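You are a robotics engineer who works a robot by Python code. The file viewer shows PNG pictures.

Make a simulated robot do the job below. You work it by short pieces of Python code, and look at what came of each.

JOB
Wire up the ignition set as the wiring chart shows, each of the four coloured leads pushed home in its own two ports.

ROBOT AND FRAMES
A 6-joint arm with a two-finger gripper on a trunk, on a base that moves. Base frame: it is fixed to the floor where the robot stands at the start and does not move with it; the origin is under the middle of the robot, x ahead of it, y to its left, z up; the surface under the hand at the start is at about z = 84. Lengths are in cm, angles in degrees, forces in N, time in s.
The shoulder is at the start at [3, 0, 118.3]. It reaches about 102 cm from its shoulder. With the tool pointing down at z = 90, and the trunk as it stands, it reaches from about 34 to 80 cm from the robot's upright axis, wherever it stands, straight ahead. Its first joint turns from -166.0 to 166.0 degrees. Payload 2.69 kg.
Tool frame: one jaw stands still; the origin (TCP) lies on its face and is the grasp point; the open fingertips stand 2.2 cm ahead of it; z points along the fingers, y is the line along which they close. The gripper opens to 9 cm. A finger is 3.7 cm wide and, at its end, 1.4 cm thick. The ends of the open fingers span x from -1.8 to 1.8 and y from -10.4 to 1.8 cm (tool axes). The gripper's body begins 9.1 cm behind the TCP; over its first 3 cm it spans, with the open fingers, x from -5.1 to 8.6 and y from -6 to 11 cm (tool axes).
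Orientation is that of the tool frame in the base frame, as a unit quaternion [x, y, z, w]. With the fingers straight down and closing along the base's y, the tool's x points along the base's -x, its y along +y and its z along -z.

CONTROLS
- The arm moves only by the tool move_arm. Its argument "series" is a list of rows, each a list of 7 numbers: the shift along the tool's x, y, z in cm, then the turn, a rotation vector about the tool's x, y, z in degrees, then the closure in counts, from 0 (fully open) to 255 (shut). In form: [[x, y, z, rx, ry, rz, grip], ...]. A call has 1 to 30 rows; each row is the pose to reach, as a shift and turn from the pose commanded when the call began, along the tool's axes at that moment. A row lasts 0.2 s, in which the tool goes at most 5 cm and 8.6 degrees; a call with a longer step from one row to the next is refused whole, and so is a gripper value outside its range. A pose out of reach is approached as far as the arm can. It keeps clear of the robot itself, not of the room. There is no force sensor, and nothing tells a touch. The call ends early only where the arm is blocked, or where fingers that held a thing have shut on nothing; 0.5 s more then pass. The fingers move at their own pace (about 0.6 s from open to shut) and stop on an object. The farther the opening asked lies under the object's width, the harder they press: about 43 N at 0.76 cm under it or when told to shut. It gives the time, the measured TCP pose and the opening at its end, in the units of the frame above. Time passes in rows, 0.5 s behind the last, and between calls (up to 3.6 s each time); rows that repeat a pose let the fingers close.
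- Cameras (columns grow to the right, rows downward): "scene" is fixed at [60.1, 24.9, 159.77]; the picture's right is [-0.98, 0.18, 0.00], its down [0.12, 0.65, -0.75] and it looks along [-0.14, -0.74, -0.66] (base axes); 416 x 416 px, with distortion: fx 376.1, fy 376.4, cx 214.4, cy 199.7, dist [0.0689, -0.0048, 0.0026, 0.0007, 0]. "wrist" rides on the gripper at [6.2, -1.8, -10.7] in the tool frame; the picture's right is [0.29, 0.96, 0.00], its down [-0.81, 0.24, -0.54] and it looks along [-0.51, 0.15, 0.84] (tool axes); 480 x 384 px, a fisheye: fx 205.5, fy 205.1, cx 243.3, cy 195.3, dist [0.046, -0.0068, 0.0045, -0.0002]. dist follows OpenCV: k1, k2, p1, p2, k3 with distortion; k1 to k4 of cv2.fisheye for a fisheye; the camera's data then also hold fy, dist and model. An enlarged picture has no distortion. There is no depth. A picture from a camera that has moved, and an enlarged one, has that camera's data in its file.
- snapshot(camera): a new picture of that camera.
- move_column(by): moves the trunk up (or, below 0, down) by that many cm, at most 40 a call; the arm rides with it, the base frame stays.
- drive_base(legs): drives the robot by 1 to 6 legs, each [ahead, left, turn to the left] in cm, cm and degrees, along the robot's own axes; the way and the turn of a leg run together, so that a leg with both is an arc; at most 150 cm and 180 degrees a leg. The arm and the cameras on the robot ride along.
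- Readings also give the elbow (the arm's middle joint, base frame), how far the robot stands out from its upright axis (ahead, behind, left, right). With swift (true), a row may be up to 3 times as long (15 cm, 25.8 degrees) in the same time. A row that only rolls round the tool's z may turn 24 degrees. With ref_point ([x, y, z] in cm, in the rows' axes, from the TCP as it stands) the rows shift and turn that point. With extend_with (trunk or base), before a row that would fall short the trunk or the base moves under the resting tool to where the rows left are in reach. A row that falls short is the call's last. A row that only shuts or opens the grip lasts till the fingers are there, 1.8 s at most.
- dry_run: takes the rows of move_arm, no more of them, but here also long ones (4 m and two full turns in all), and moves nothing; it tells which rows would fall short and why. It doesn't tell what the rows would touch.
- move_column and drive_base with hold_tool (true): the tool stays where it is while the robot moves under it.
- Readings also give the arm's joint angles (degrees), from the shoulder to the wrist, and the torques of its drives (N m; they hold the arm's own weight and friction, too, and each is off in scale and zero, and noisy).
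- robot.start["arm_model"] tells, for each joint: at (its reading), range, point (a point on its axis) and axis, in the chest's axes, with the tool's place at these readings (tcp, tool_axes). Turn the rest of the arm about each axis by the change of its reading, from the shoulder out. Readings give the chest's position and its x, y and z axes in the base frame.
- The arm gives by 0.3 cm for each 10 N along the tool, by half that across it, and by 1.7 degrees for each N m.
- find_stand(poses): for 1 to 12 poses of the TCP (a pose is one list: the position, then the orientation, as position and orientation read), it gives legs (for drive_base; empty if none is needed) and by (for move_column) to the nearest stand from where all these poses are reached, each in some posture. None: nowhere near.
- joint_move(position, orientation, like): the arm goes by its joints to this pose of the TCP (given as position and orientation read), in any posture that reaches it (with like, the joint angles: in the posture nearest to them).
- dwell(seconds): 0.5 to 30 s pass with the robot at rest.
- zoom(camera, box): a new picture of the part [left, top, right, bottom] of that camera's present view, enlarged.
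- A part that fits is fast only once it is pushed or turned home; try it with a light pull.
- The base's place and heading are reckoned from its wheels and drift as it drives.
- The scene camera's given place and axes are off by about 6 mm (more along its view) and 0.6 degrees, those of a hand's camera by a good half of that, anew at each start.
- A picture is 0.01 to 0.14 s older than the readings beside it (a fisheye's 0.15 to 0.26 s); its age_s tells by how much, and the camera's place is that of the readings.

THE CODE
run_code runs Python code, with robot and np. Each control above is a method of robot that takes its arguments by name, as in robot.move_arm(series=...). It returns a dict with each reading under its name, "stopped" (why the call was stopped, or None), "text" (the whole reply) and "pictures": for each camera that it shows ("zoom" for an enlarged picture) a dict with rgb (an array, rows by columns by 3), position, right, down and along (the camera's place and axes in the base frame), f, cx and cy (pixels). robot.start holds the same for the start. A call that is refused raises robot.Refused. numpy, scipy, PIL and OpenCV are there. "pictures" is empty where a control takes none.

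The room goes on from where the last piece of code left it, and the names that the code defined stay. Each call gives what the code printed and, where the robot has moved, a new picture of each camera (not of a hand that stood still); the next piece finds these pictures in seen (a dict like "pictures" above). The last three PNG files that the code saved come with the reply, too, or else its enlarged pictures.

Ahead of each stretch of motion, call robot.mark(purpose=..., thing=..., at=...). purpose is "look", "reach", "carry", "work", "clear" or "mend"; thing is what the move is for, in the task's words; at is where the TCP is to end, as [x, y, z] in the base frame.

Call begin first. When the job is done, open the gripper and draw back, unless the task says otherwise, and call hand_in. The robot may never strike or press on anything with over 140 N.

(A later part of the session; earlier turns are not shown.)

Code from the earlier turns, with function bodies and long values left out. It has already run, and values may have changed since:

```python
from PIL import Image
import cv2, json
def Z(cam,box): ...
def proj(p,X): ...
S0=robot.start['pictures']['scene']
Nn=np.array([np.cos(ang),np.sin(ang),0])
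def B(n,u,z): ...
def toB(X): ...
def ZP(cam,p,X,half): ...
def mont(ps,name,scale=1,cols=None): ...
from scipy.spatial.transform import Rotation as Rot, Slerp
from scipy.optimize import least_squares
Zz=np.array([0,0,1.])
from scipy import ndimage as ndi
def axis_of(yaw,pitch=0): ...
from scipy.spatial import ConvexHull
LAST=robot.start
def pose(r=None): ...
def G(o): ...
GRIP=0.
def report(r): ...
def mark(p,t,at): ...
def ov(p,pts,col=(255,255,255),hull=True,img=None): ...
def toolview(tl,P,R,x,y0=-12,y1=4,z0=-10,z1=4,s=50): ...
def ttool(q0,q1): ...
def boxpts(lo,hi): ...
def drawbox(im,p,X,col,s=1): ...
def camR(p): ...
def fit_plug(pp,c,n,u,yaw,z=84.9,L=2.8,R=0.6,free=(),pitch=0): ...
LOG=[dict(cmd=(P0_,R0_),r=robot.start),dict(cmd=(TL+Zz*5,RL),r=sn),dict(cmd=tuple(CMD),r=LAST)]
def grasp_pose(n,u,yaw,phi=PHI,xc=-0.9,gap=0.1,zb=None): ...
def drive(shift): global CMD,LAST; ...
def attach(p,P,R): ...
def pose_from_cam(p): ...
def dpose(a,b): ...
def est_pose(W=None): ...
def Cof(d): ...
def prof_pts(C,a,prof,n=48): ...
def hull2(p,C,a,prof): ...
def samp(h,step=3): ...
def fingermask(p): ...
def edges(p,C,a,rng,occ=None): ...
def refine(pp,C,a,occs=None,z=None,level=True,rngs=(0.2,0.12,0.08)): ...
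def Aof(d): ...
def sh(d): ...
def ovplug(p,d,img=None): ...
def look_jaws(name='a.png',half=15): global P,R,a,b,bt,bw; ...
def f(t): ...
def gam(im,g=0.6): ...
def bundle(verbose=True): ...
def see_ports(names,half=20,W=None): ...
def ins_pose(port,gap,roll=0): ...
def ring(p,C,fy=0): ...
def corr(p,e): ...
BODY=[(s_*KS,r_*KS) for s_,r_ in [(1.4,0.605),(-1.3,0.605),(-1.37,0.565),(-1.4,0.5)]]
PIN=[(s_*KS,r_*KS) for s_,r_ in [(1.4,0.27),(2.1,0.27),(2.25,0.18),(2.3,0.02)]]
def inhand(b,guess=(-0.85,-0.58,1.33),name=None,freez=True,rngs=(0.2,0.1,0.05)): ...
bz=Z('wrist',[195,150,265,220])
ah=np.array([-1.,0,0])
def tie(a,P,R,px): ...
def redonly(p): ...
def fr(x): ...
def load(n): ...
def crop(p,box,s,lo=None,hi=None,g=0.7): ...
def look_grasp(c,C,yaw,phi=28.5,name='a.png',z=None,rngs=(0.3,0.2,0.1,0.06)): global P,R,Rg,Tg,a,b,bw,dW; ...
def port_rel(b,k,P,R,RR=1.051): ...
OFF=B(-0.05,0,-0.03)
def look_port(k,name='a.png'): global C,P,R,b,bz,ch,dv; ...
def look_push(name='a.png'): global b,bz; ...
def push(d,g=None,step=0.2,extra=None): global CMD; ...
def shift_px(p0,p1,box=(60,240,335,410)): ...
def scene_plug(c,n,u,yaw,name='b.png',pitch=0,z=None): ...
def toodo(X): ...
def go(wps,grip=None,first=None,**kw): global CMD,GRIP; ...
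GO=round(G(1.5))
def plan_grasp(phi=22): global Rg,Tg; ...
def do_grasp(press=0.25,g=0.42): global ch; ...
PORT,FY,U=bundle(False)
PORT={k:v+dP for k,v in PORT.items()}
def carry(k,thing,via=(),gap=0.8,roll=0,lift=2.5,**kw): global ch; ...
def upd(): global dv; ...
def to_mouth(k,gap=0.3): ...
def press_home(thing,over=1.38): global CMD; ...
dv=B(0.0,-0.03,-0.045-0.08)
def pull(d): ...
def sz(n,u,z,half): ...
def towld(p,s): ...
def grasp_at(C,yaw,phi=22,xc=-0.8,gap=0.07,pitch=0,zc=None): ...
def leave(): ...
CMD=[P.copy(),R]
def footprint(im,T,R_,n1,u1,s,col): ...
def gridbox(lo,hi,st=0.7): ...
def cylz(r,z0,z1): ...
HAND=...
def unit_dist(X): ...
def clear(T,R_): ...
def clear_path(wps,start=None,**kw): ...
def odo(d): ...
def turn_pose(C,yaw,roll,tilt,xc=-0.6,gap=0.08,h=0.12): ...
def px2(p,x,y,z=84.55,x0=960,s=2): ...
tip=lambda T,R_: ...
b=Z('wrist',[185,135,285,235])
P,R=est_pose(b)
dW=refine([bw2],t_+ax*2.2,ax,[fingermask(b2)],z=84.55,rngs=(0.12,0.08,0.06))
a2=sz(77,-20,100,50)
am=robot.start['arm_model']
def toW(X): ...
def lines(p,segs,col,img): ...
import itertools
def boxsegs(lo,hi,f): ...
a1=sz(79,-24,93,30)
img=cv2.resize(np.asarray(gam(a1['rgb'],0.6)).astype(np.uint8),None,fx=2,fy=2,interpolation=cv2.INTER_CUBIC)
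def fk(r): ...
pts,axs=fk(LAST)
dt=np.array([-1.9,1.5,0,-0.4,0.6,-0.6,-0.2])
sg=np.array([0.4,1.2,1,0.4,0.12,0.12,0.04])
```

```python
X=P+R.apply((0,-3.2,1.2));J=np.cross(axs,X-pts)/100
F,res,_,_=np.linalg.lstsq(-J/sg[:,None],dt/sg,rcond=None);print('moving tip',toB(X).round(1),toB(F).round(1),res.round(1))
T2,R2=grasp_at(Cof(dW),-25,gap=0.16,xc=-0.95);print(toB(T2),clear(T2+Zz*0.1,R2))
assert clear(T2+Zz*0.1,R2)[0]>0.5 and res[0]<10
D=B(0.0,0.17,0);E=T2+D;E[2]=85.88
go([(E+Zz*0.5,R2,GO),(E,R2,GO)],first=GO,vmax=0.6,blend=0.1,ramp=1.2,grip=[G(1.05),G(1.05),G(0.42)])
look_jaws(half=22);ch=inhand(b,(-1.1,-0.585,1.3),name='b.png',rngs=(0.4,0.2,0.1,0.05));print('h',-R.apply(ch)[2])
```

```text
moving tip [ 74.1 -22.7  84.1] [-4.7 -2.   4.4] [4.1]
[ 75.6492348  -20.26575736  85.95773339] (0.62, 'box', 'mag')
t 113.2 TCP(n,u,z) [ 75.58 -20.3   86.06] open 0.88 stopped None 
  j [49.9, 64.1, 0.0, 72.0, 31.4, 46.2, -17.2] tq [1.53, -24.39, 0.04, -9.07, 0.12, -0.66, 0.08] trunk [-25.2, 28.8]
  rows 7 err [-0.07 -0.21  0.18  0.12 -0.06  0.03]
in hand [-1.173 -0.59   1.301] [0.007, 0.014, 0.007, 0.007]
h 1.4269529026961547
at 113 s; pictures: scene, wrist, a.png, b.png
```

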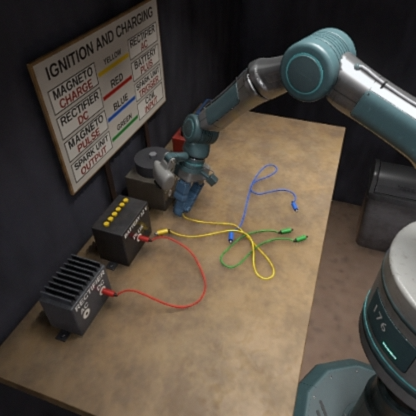

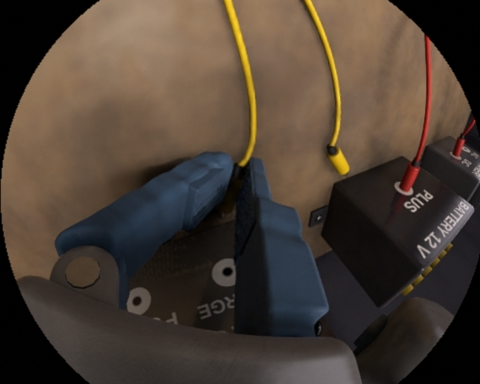

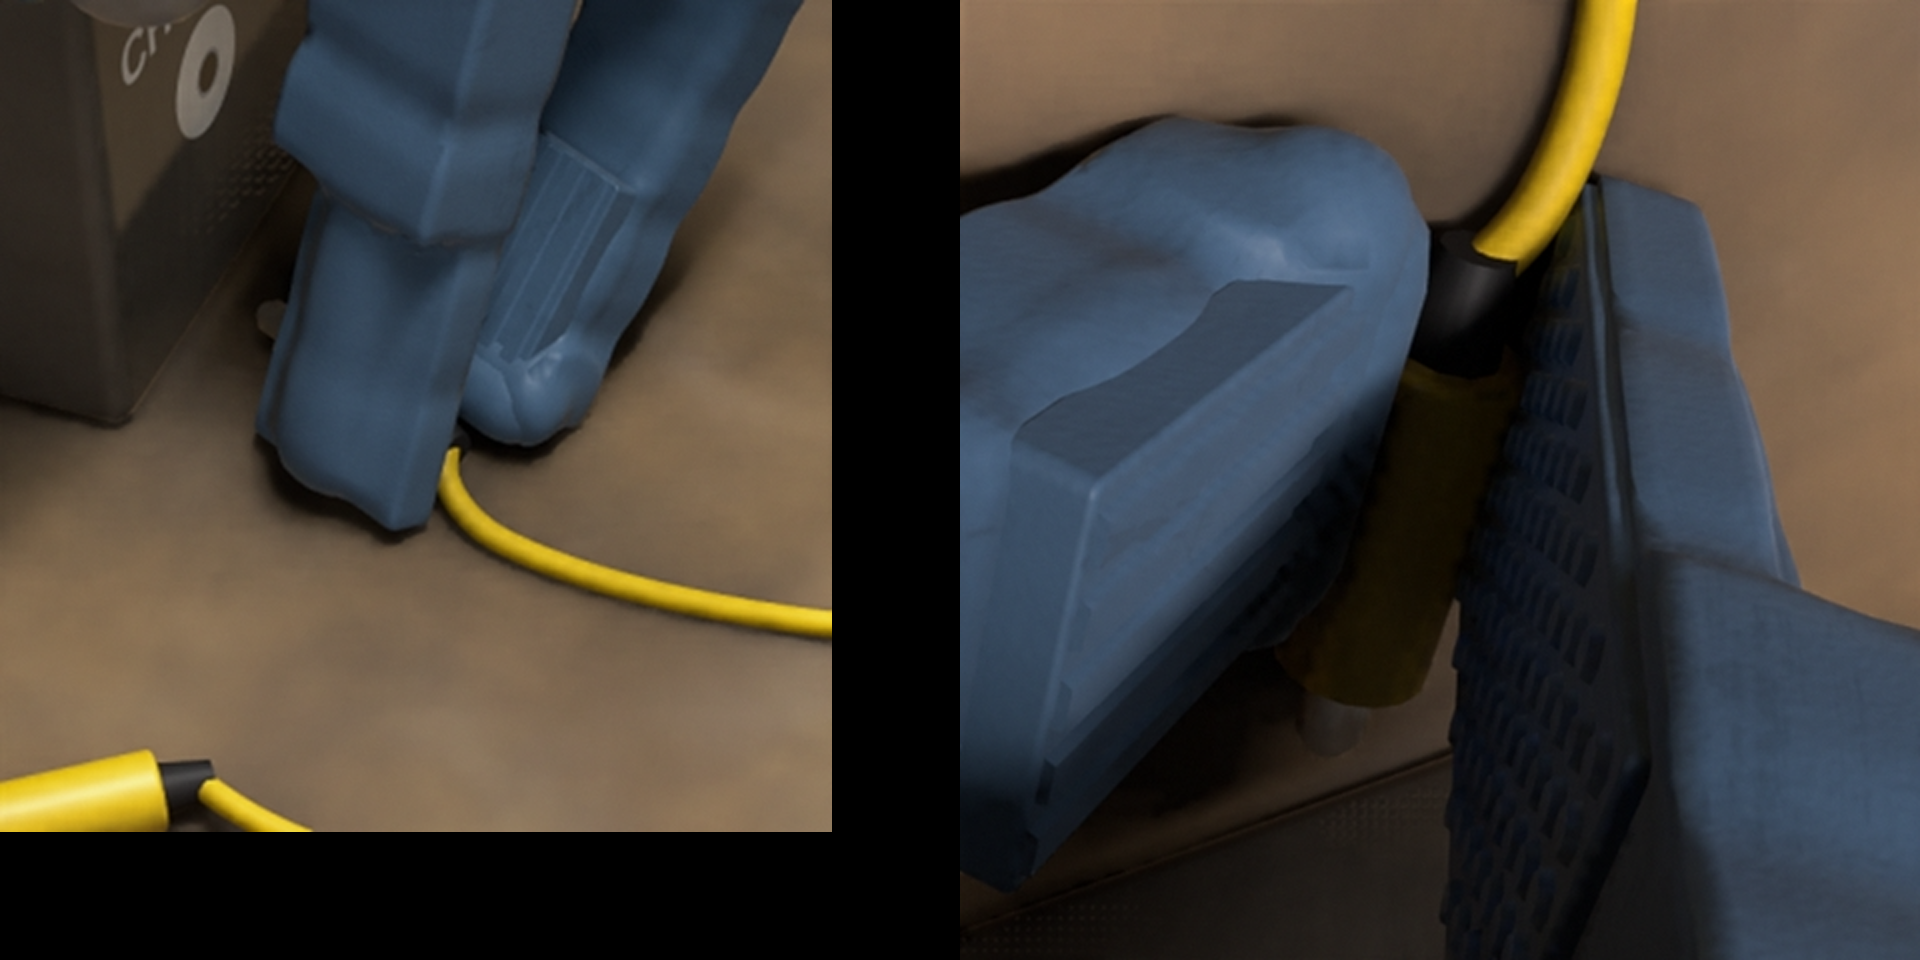

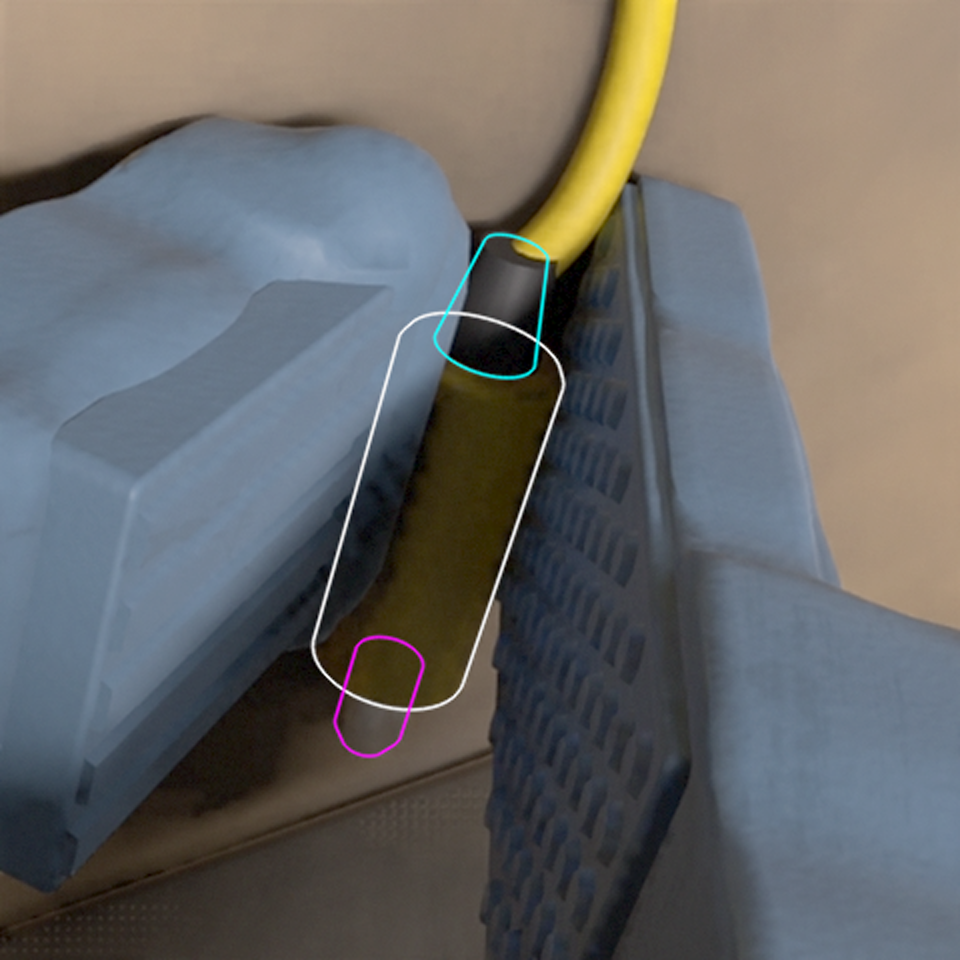

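```python
def carry2(k,thing,pre,gap=0.8,roll=0,back=1.2,dry=False,**kw):
    global ch
    Ti,Ri=ins_pose(k,gap,roll)
    wps=[(p,q or Ri,GRIP) for p,q in pre]+[(Ti-OFF-Nn*back+Zz*0.1,Ri,GRIP),(Ti-OFF,Ri,GRIP)]
    kw.setdefault('vmax',2.6);kw.setdefault('blend',2);kw.setdefault('ramp',3)
    c=clear_path(wps,blend=kw['blend']);print('clear',c,'home',sorted((round(float(v),2),h,u) for h,pts in HAND.items() for u,v in unit_dist(ins_pose(k,-0.9,roll)[0]+Ri.apply(pts)).items())[:4])
    if dry: return wps
    assert c[0]>0.4
    mark('carry',thing,ins_pose(k,-0.9,roll)[0])
    go(wps,grip=GRIP,**kw);look_port(k);ch=inhand(b,ch);upd()
ch=np.array([-1.2,-0.585,1.32])
carry2('CHARGE','first plug of the yellow lead to Magneto CHARGE',[(CMD[0]+B(-0.6,0,2),CMD[1])],vmax=1.6)
```

```text
clear (0.86, 'box', 'fly') home [(0.75, 'fix', 'mag'), (0.75, 'mov', 'mag'), (0.81, 'cheek', 'fly'), (0.82, 'box', 'fly')]
t 115.5 TCP(n,u,z) [ 75.67 -22.47  89.32] open 0.88 stopped None 
  j [44.1, 61.4, 0.0, 68.1, 0.1, 50.7, -14.0] tq [0.54, -29.37, -0.25, -11.13, 0.21, -0.07, 0.0] trunk [-25.2, 28.8]
  rows 10 err [-0.   -0.26 -0.41  0.16  0.28  0.09]
in hand [-1.173 -0.585  1.3  ] [0.005, 0.015, 0.012, 0.01]
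CHARGE ring [1.000e-03 2.000e-03 1.056e+00 1.044e+00] 0.0022 centre [ 80.06 -22.88  88.38]
TCP [ 75.67 -22.43  89.38] port - pin tip [0.88 0.13 0.34]
in hand [-1.173 -0.585  1.3  ] [0.005, 0.015, 0.012, 0.01]
port - pin tip [0.91 0.13 0.32]
at 115 s; pictures: scene, wrist, a.png
```

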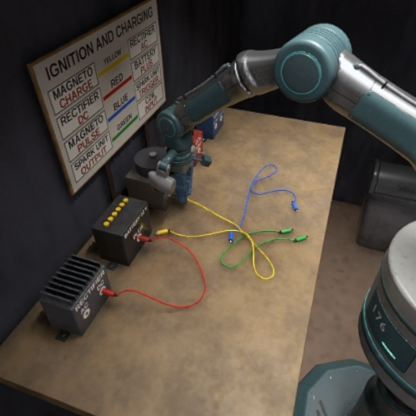

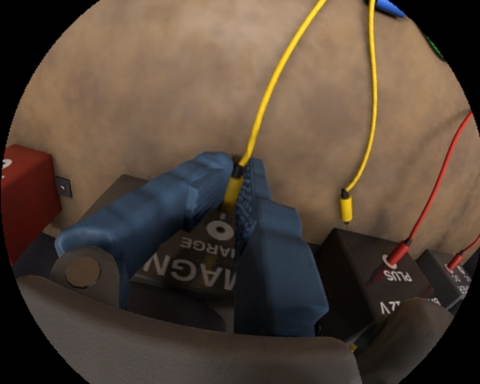

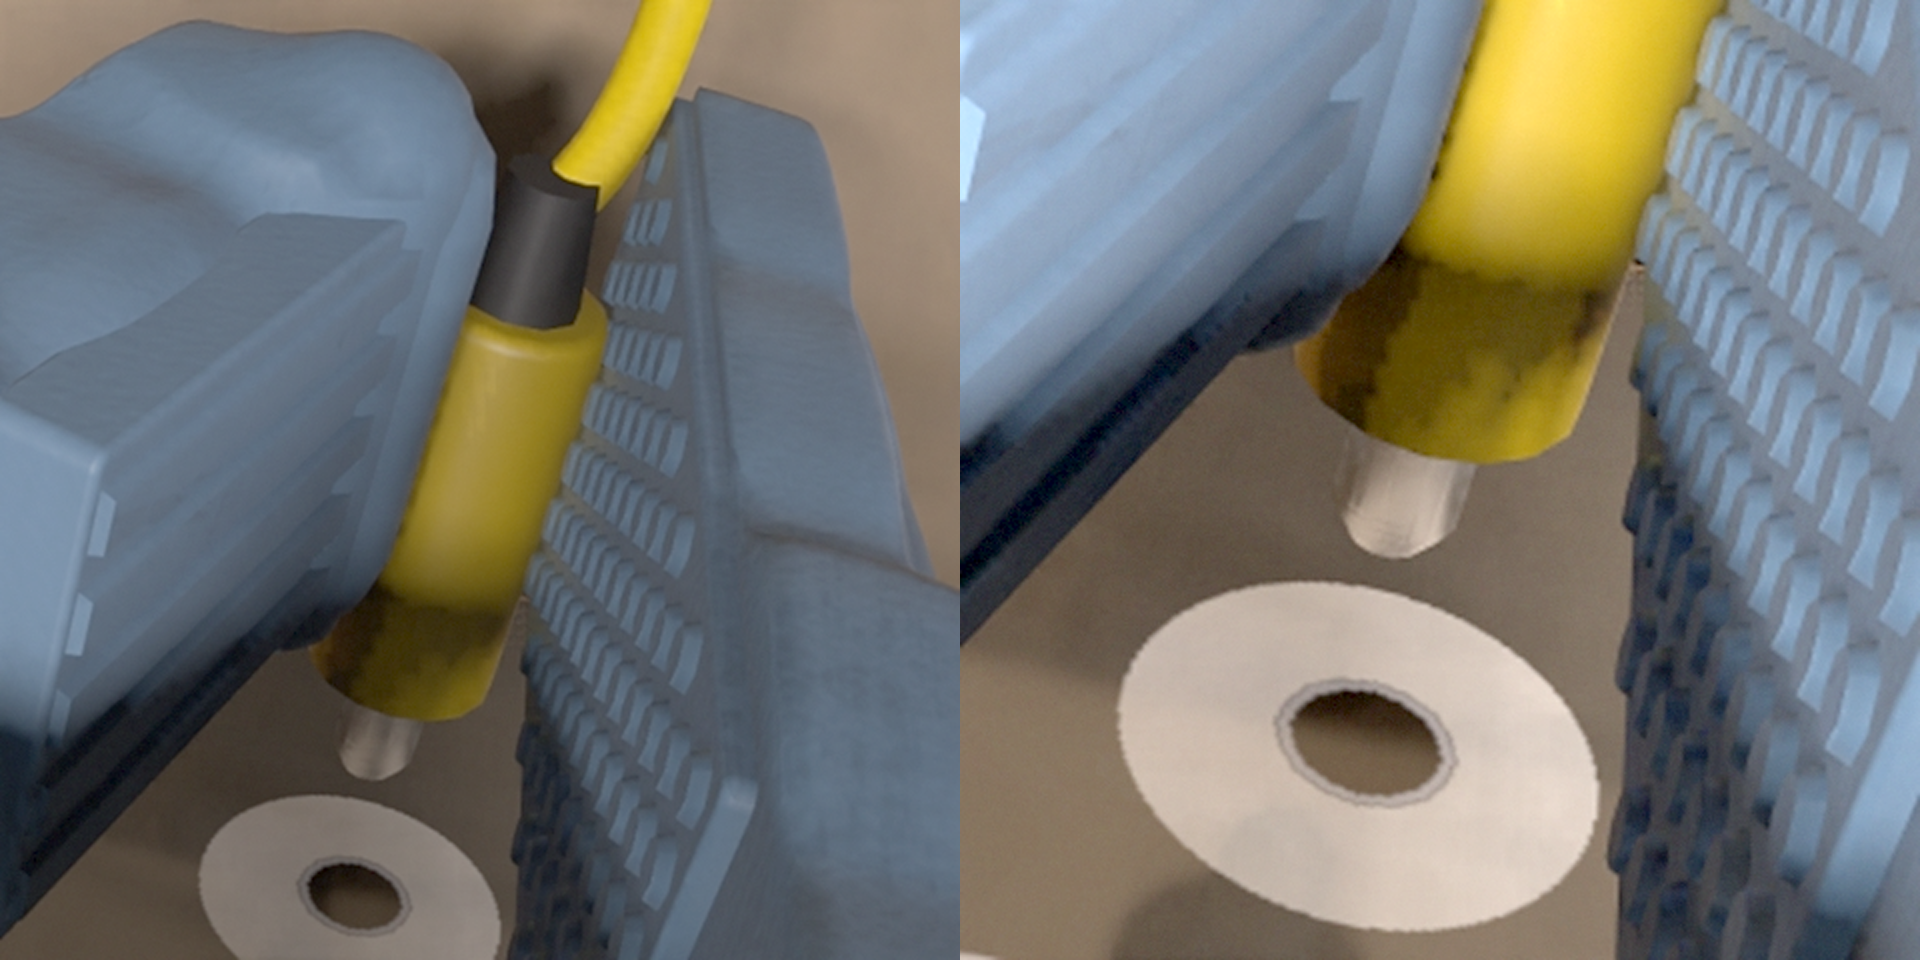

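```python
def to_mouth(k,gap=0.3):
    e=dv-axis_of(FY)*gap+Zz*0.045
    go([(CMD[0]+e,CMD[1],GRIP)],vmax=0.6,minrows=2,grip=GRIP);look_port(k)
    e=toB(dv);return abs(e[1])<0.06 and abs(e[2]+0.045)<0.07 and abs(e[0]-gap)<0.15
print(to_mouth('CHARGE'))
```

```text
t 116.3 TCP(n,u,z) [ 76.37 -22.27  89.92] open 0.88 stopped None 
  j [43.8, 61.7, 0.0, 66.4, 0.1, 52.0, -13.7] tq [0.76, -29.37, 0.26, -10.48, 0.05, -0.03, -0.01] trunk [-25.2, 28.8]
  rows 4 err [ 0.08 -0.19 -0.17  0.16  0.28  0.09]
in hand [-1.152 -0.593  1.261] [0.006, 0.025, 0.005, 0.01]
CHARGE ring [-0.023 -0.089  1.036  1.199] 0.0702 centre [ 79.24 -21.63  89.02]
TCP [ 76.33 -22.25  89.92] port - pin tip [-0.58  1.21  0.42]
False
at 117 s; pictures: scene, wrist, a.png
```

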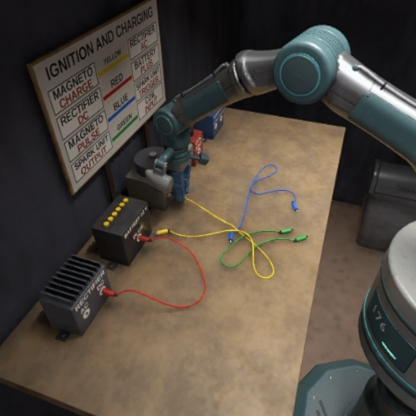

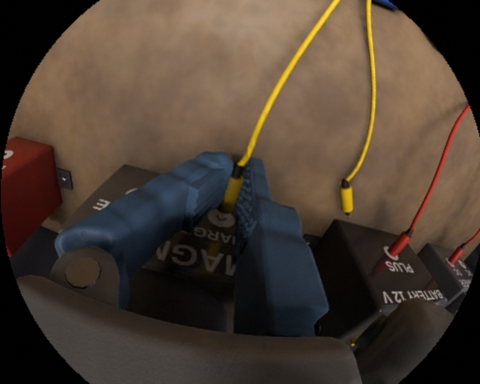

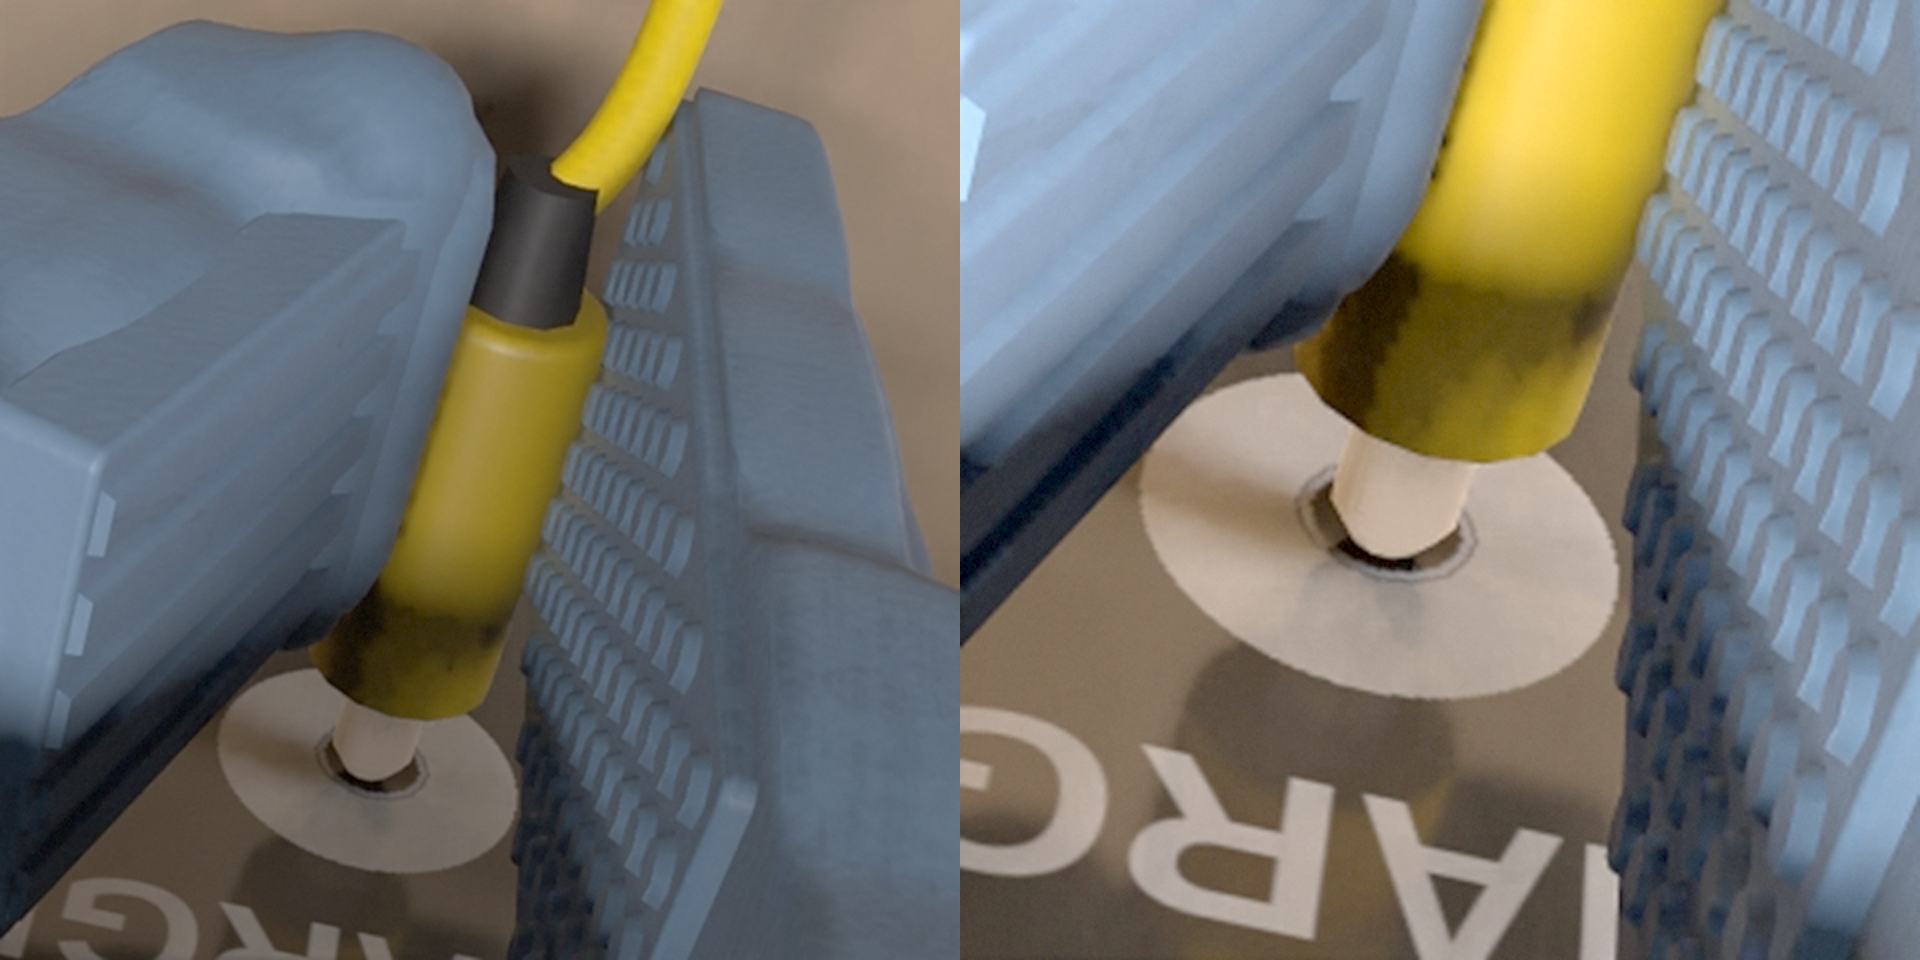

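```python
def ring2(b,P,R,C0,RR=1.051,rngs=(0.3,0.15,0.06),show=None):
    bw=attach(b,P,R);e1=np.cross(Zz,axis_of(FY));t=np.linspace(0,2*np.pi,120,endpoint=False)
    M=RR*(np.cos(t)[:,None]*e1+np.sin(t)[:,None]*Zz);C=C0.copy()
    im=cv2.GaussianBlur(np.asarray(b['rgb']).astype(np.float32)[...,2],(0,0),0.8);H,W=im.shape
    occ=np.zeros((H,W),np.uint8);q=proj(bw,prof_pts(P+R.apply(ch),R.apply([-1,0,0]),BODY));cv2.fillConvexPoly(occ,q[ConvexHull(q).vertices].round().astype(np.int32),1)
    occ=cv2.dilate(occ|fingermask(b),np.ones((9,9),np.uint8));sc=bw['f']/15.5
    for rng in rngs:
        q=proj(bw,C+M);tg=np.roll(q,-1,0)-np.roll(q,1,0);tg/=np.linalg.norm(tg,axis=1)[:,None];ns=np.stack([tg[:,1],-tg[:,0]],1)
        ns*=np.sign(((q-q.mean(0))*ns).sum(1))[:,None]
        tt=np.arange(-rng*sc,rng*sc,0.1);X=q[:,None]+ns[:,None]*tt[None,:,None]
        v=ndi.map_coordinates(im,[X[...,1],X[...,0]],order=3,mode='nearest');g=-np.gradient(v,axis=1);j=g.argmax(1);E=q+ns*tt[j][:,None]
        Ei=np.clip(E.round().astype(int),0,[W-1,H-1]);ok=(occ[Ei[:,1],Ei[:,0]]==0)&(E[:,1]<H-3)&(E[:,0]>2)&(E[:,0]<W-3)&(j>0)&(j<len(tt)-1)&(g.max(1)>0.3*np.median(g.max(1)))
        s=least_squares(lambda x:(((proj(bw,x+M)-E)*ns).sum(1)/sc)[ok],C,loss='soft_l1',f_scale=0.005);C=s.x
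    print('ring2',toB(C).round(2),'res',round(float(np.median(abs(s.fun))),4),'N',ok.sum());return C
Cp=P+R.apply(ch+2.32*ah)+axis_of(FY)*0.3
for bb in (b,bz):
    C=ring2(bb,P,R,Cp);upd()
```

```text
ring2 [ 79.91 -22.81  88.47] res 0.0021 N 94
port - pin tip [ 0.09  0.03 -0.13]
ring2 [ 79.9  -22.85  88.46] res 0.0027 N 95
port - pin tip [ 0.08 -0.01 -0.14]
at 117 s; pictures: none, as the robot has not moved
```

```python
def mirror_check(C,ds=(0,0.1,0.2,0.3),name='a.png'):
    bm=Z('wrist',[208,203,242,237]);p=attach(bm,P,R);o=p['position'];los=(C-o)/np.linalg.norm(C-o);ax=axis_of(FY);out=[]
    x=np.asarray(bm['rgb']).astype(np.float32);g=np.log(cv2.GaussianBlur(x,(0,0),1.5)+5);g=g-0.6*cv2.medianBlur((g*40).astype(np.uint8),61)/40
    g=np.clip((g-np.percentile(g,3))/(np.percentile(g,99)-np.percentile(g,3)),0,1)*255
    for d in ds:
        Cc=C+los*d;img=g.astype(np.uint8).copy()
        for pr,col in ((BODY,(0,255,255)),(PIN,(255,0,255))):
            X=prof_pts(P+R.apply(ch),R.apply([-1,0,0]),pr);Xm=X+2*((Cc-X)@ax)[:,None]*ax
            q=proj(p,Xm);q=q[ConvexHull(q).vertices]
            for v in q: cv2.circle(img,tuple(v.round().astype(int)),1,col,-1)
        cv2.putText(img,str(toB(Cc-P-R.apply(ch+2.32*ah)).round(2)),(5,20),0,0.6,(255,255,255),1);out.append(img)
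    mont(out[:2],name,2);mont(out[2:],'b.png',2)
mirror_check(C)
```

```text
at 117 s; pictures: a.png, b.png
```

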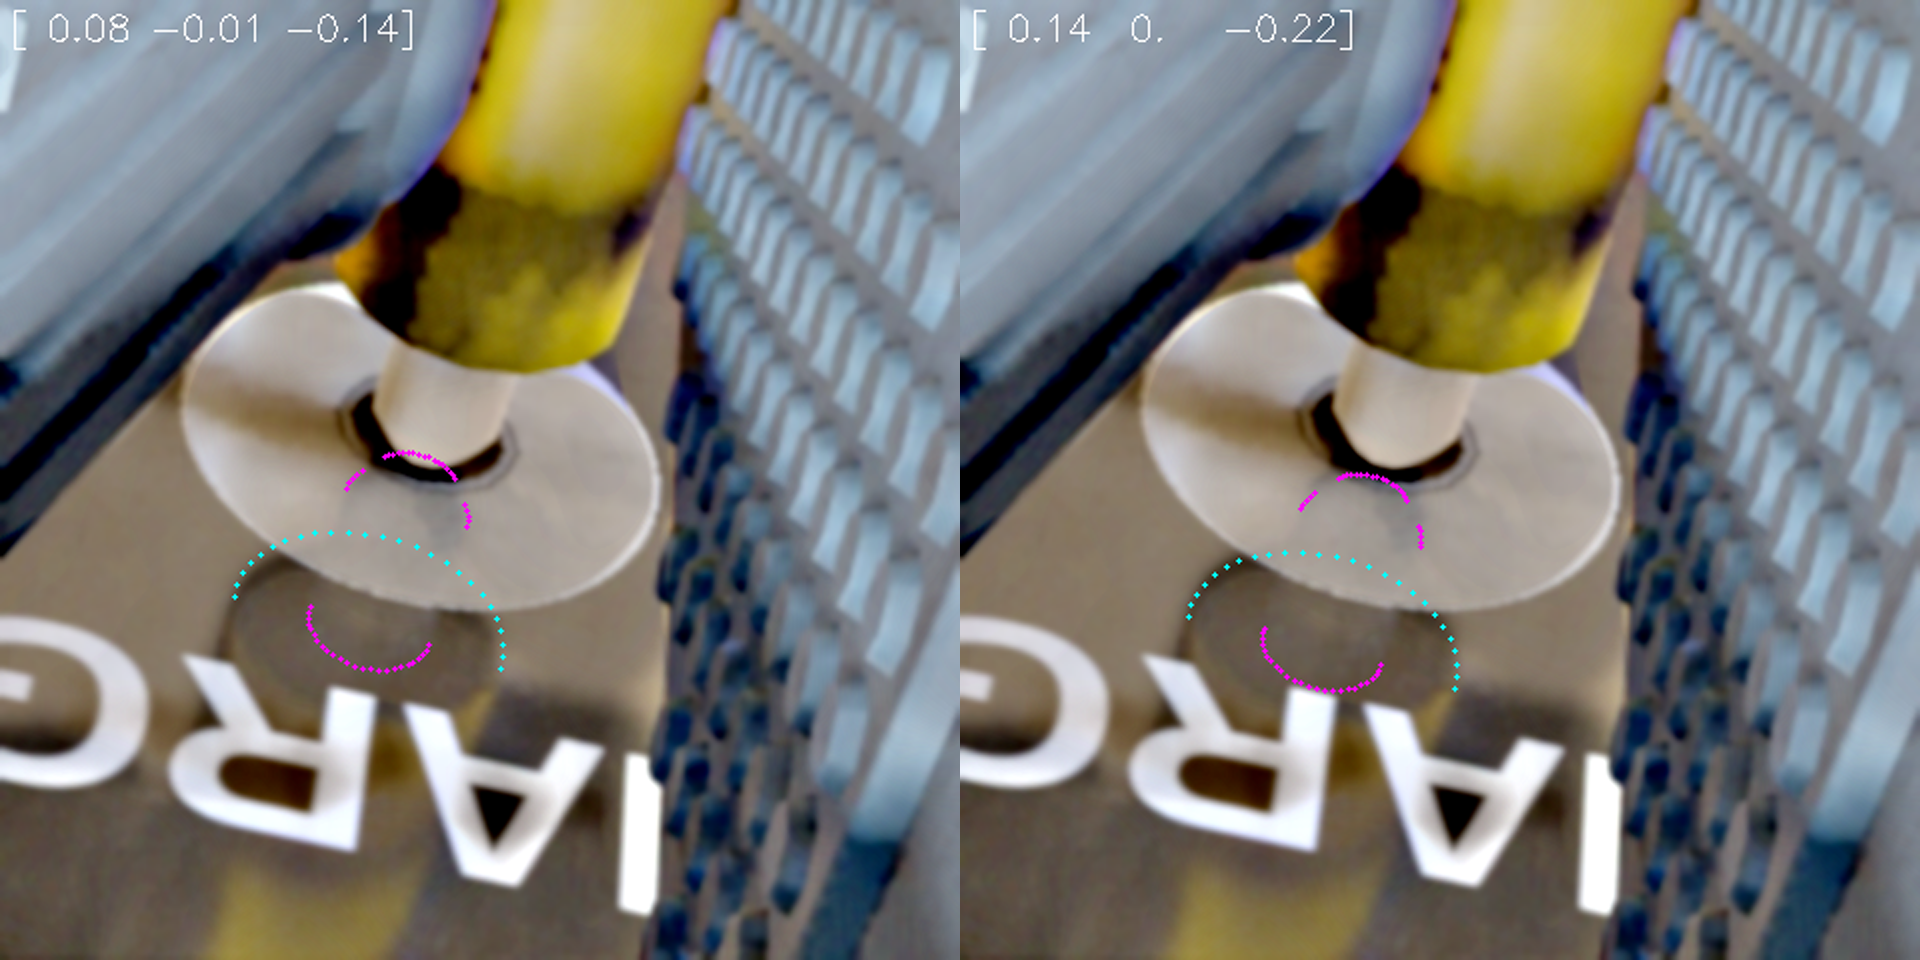

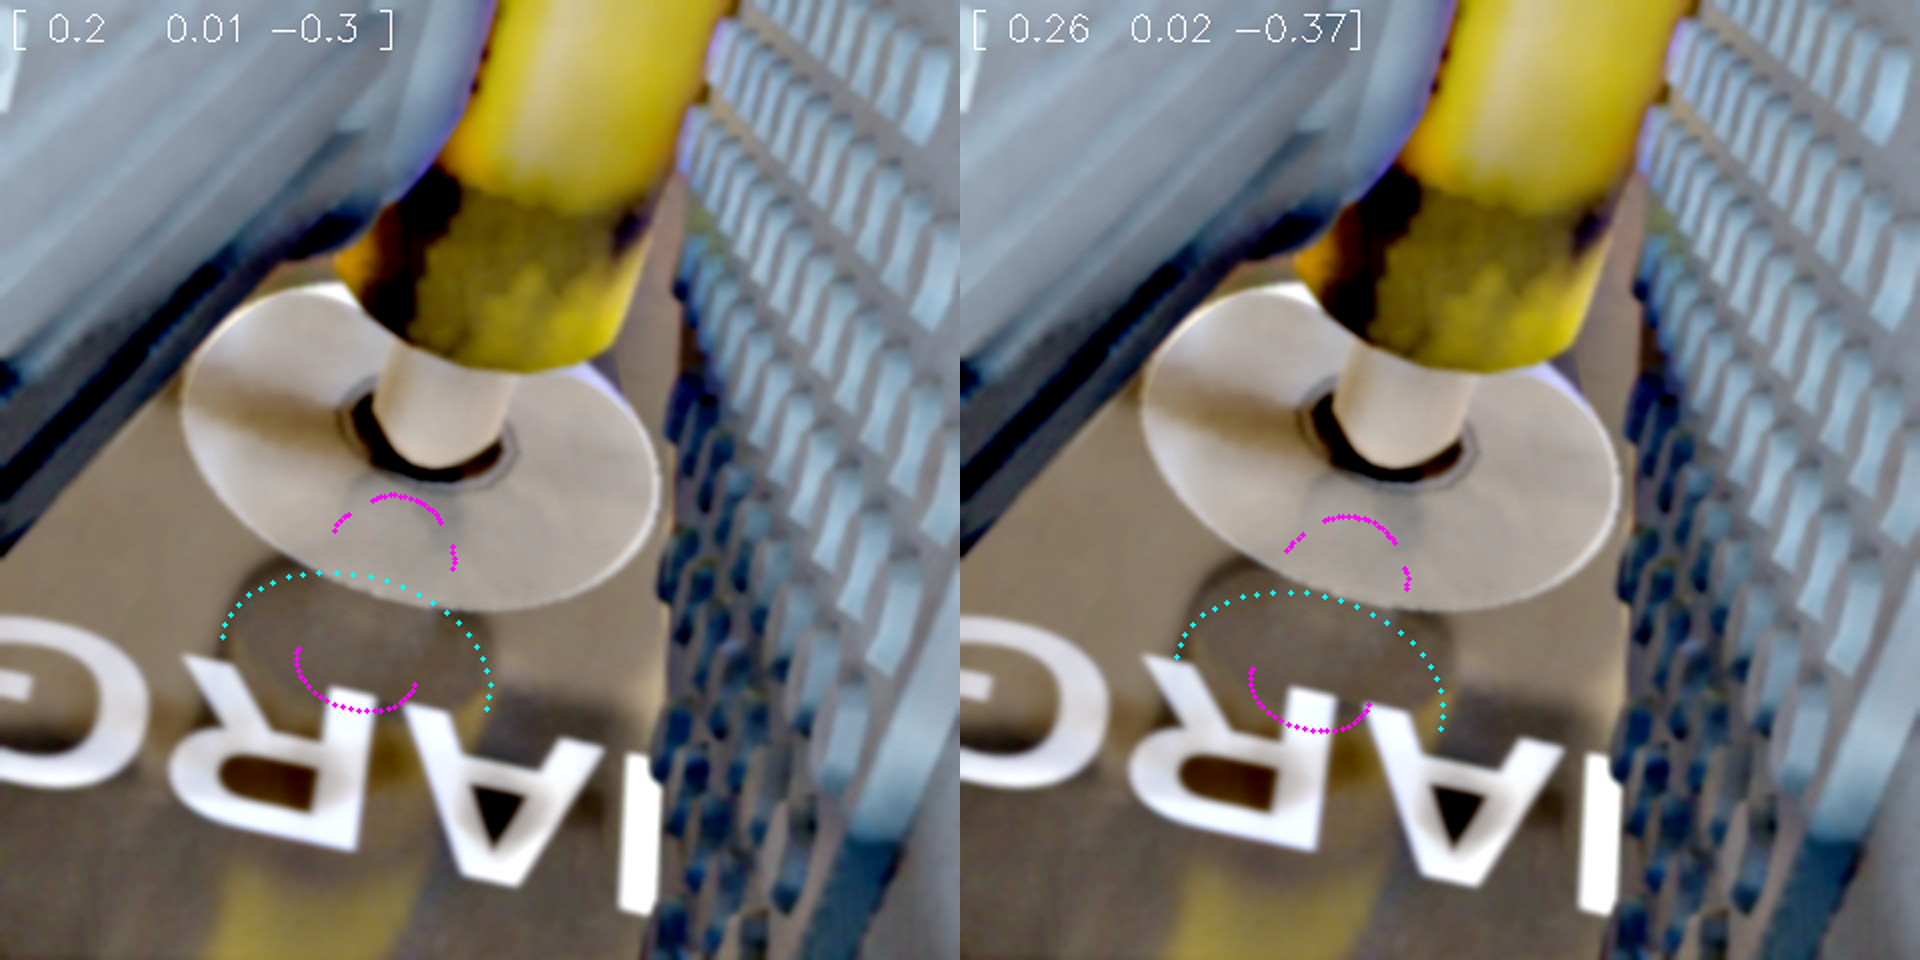

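```python
def look_port2(guess,name='a.png',mirror=(0.1,)):
    global b,P,R,dv,bz,C
    b=Z('wrist',[190,150,275,235]);P,R=est_pose(b);inhand(b,ch);bz=Z('wrist',[208,198,242,232])
    bb=Z('wrist',[200,195,250,245])
    C=ring2(bb,P,R,P+R.apply(ch+2.32*ah)+guess,RR=1.057,rngs=(0.35,0.15,0.06));upd()
    bm=Z('wrist',[208,203,242,237]);p=attach(bm,P,R);ax=axis_of(FY)
    x=np.asarray(bm['rgb']).astype(np.float32);g=np.log(cv2.GaussianBlur(x,(0,0),1.0)+5);g=g-0.6*cv2.medianBlur((g*40).astype(np.uint8),61)/40
    img=(np.clip((g-np.percentile(g,3))/(np.percentile(g,99)-np.percentile(g,3)),0,1)*255).astype(np.uint8)
    for pr,col in ((BODY,(0,255,255)),(PIN,(255,0,255))):
        X=prof_pts(P+R.apply(ch),R.apply([-1,0,0]),pr);q=proj(p,X+2*((C-X)@ax)[:,None]*ax)
        for v in q[ConvexHull(q).vertices]: cv2.circle(img,tuple(v.round().astype(int)),1,col,-1)
    mont([gam(b['rgb']),img],name,2)
def nudge(e):
    go([(CMD[0]+e,CMD[1],GRIP)],vmax=0.6,minrows=1,grip=GRIP);look_port2(dv-e)
dv=B(0.14,0,-0.22);nudge(B(0,0,-0.21))
```

```text
t 117.2 TCP(n,u,z) [ 76.28 -22.31  89.61] open 0.88 stopped None 
  j [43.9, 61.8, 0.0, 66.6, 0.1, 51.7, -13.8] tq [1.41, -29.24, -0.4, -10.62, 0.05, -0.14, -0.04] trunk [-25.2, 28.8]
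  rows 3 err [-0.01 -0.24 -0.27  0.08  0.14  0.09]
in hand [-1.163 -0.588  1.282] [0.005, 0.022, 0.007, 0.01]
ring2 [ 79.94 -22.79  88.27] res 0.0032 N 101
port - pin tip [ 0.21  0.07 -0.07]
at 117 s; pictures: scene, wrist, a.png
```

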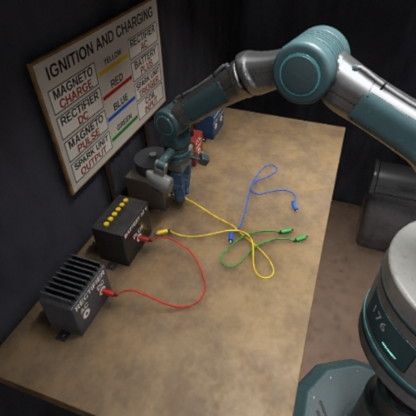

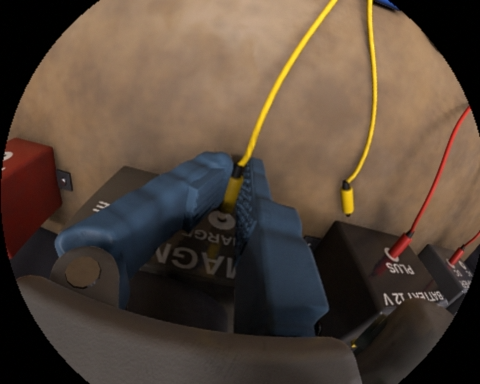

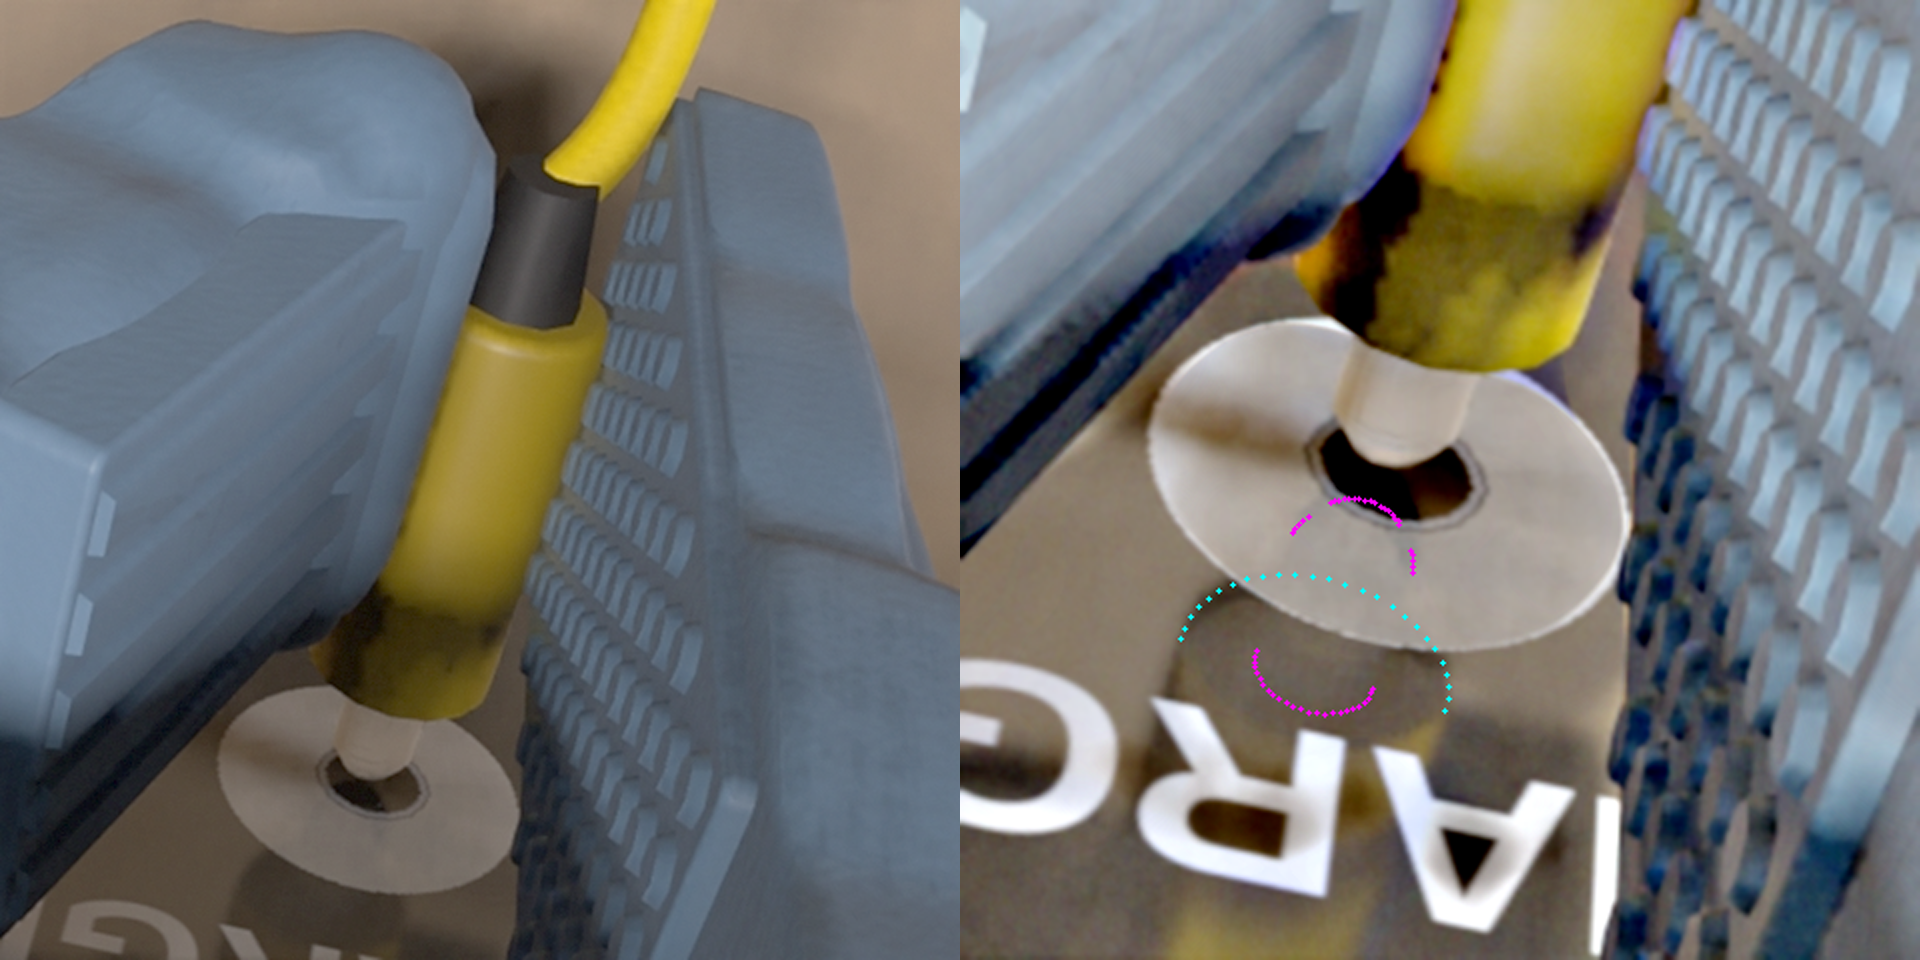

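```python
def press2(thing,over=1.38):
    global dv
    ax=axis_of(FY);g=dv@ax;dv=ax*g+(dv-ax*g)*1.25-Zz*0.045;press_home(thing,over)
press2('press the yellow plug home in Magneto CHARGE')
```

```text
t 119.1 TCP(n,u,z) [ 77.22 -22.28  89.78] open 0.85 stopped None 
  j [43.6, 64.1, 0.0, 61.8, 0.0, 54.6, -13.2] tq [-1.31, -30.22, 0.43, -14.72, 0.77, -2.69, -0.03] trunk [-25.2, 28.8]
in hand [-1.162 -0.541  1.365] [0.005, 0.046, 0.022, 0.032]
at 119 s; pictures: scene, wrist, a.png
```

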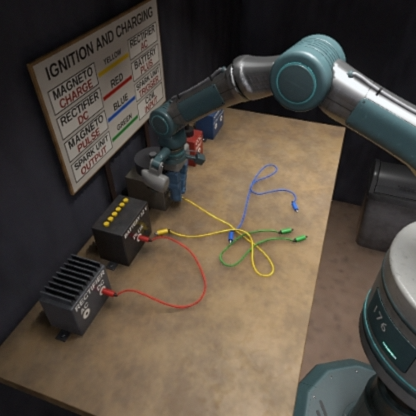

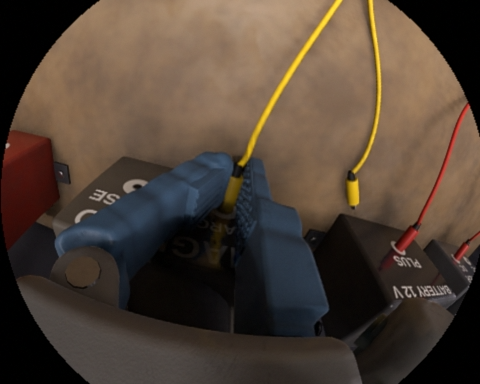

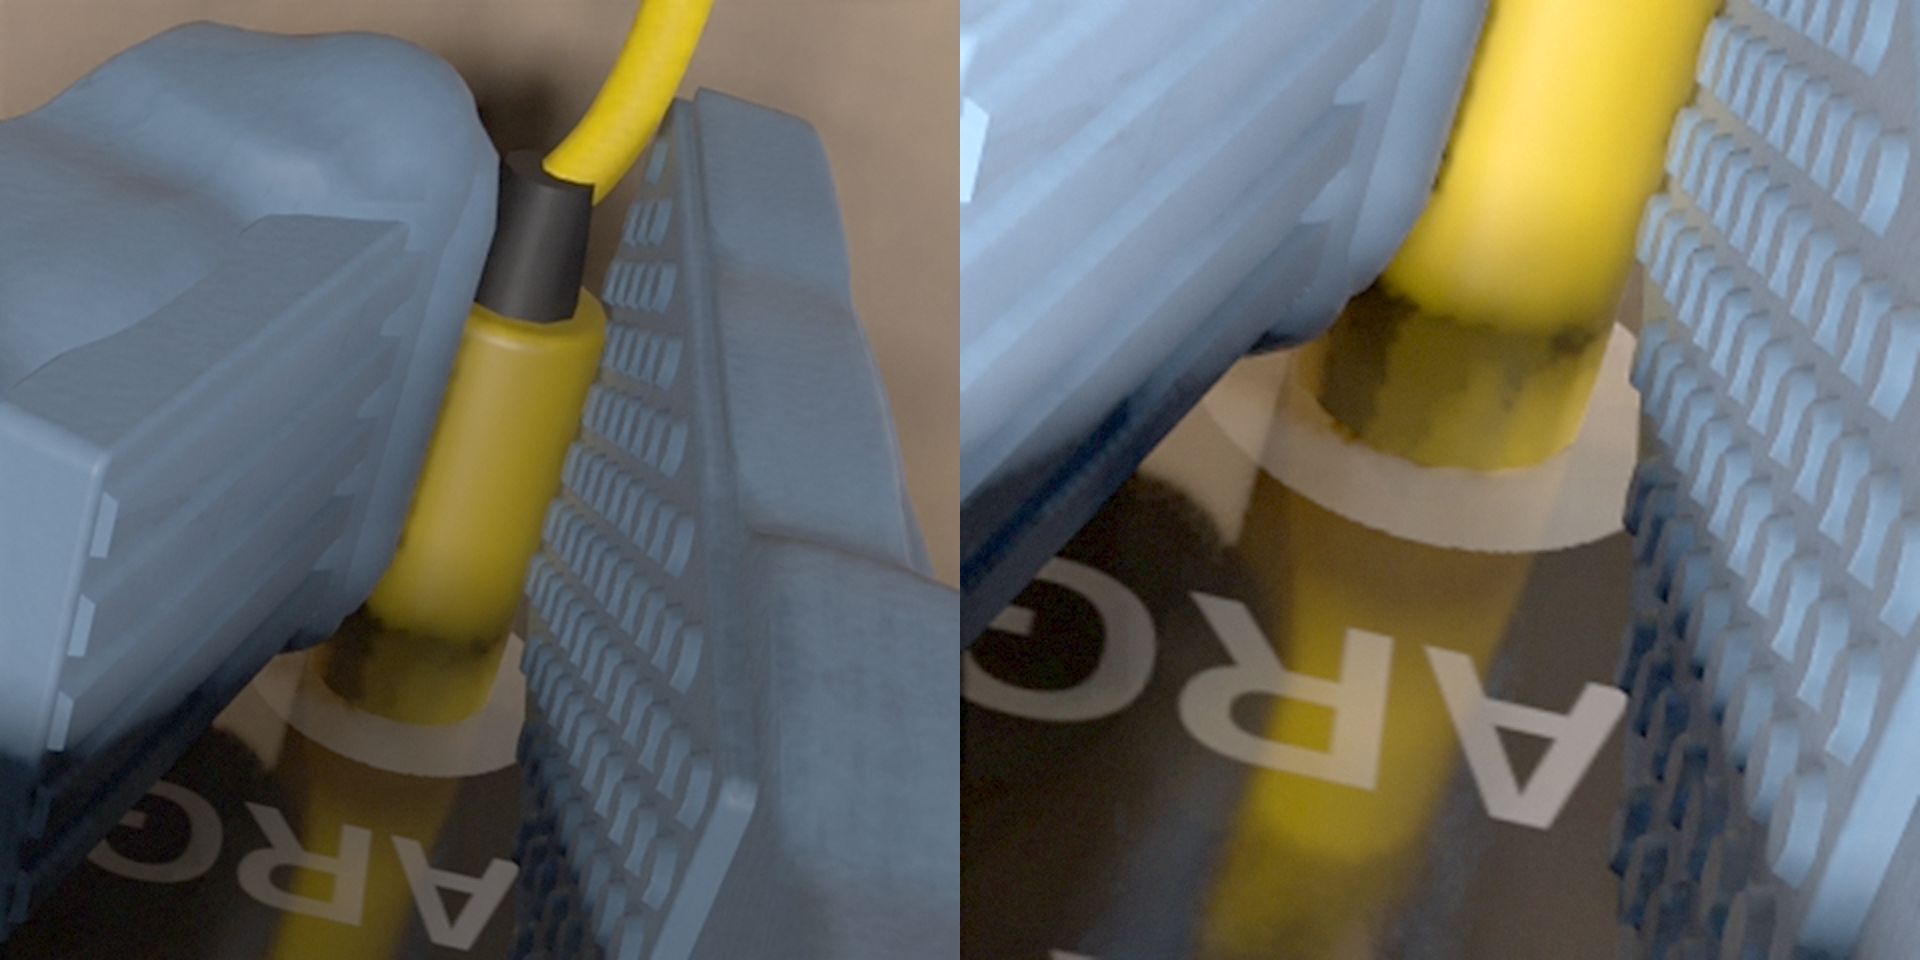

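```python
def nose(k,half=8):
    X=toW(PORT[k]);return ZP('scene',corr(S0,U['sc']),X-Nn*0.8,half)
a1=nose('CHARGE',10);a2=nose('PLUS',10)
mont([gam(a1['rgb'],0.6),gam(a2['rgb'],0.6)],'a.png',2)
bb=Z('wrist',[200,195,250,245]);P,R=est_pose(bb);C=ring2(bb,P,R,P+R.apply(ch+1.45*ah),RR=1.057,rngs=(0.15,0.08,0.06));upd()
```

```text
ring2 [ 79.95 -22.79  88.35] res 0.0014 N 41
port - pin tip [-0.82  0.03 -0.03]
at 119 s; pictures: a.png
```

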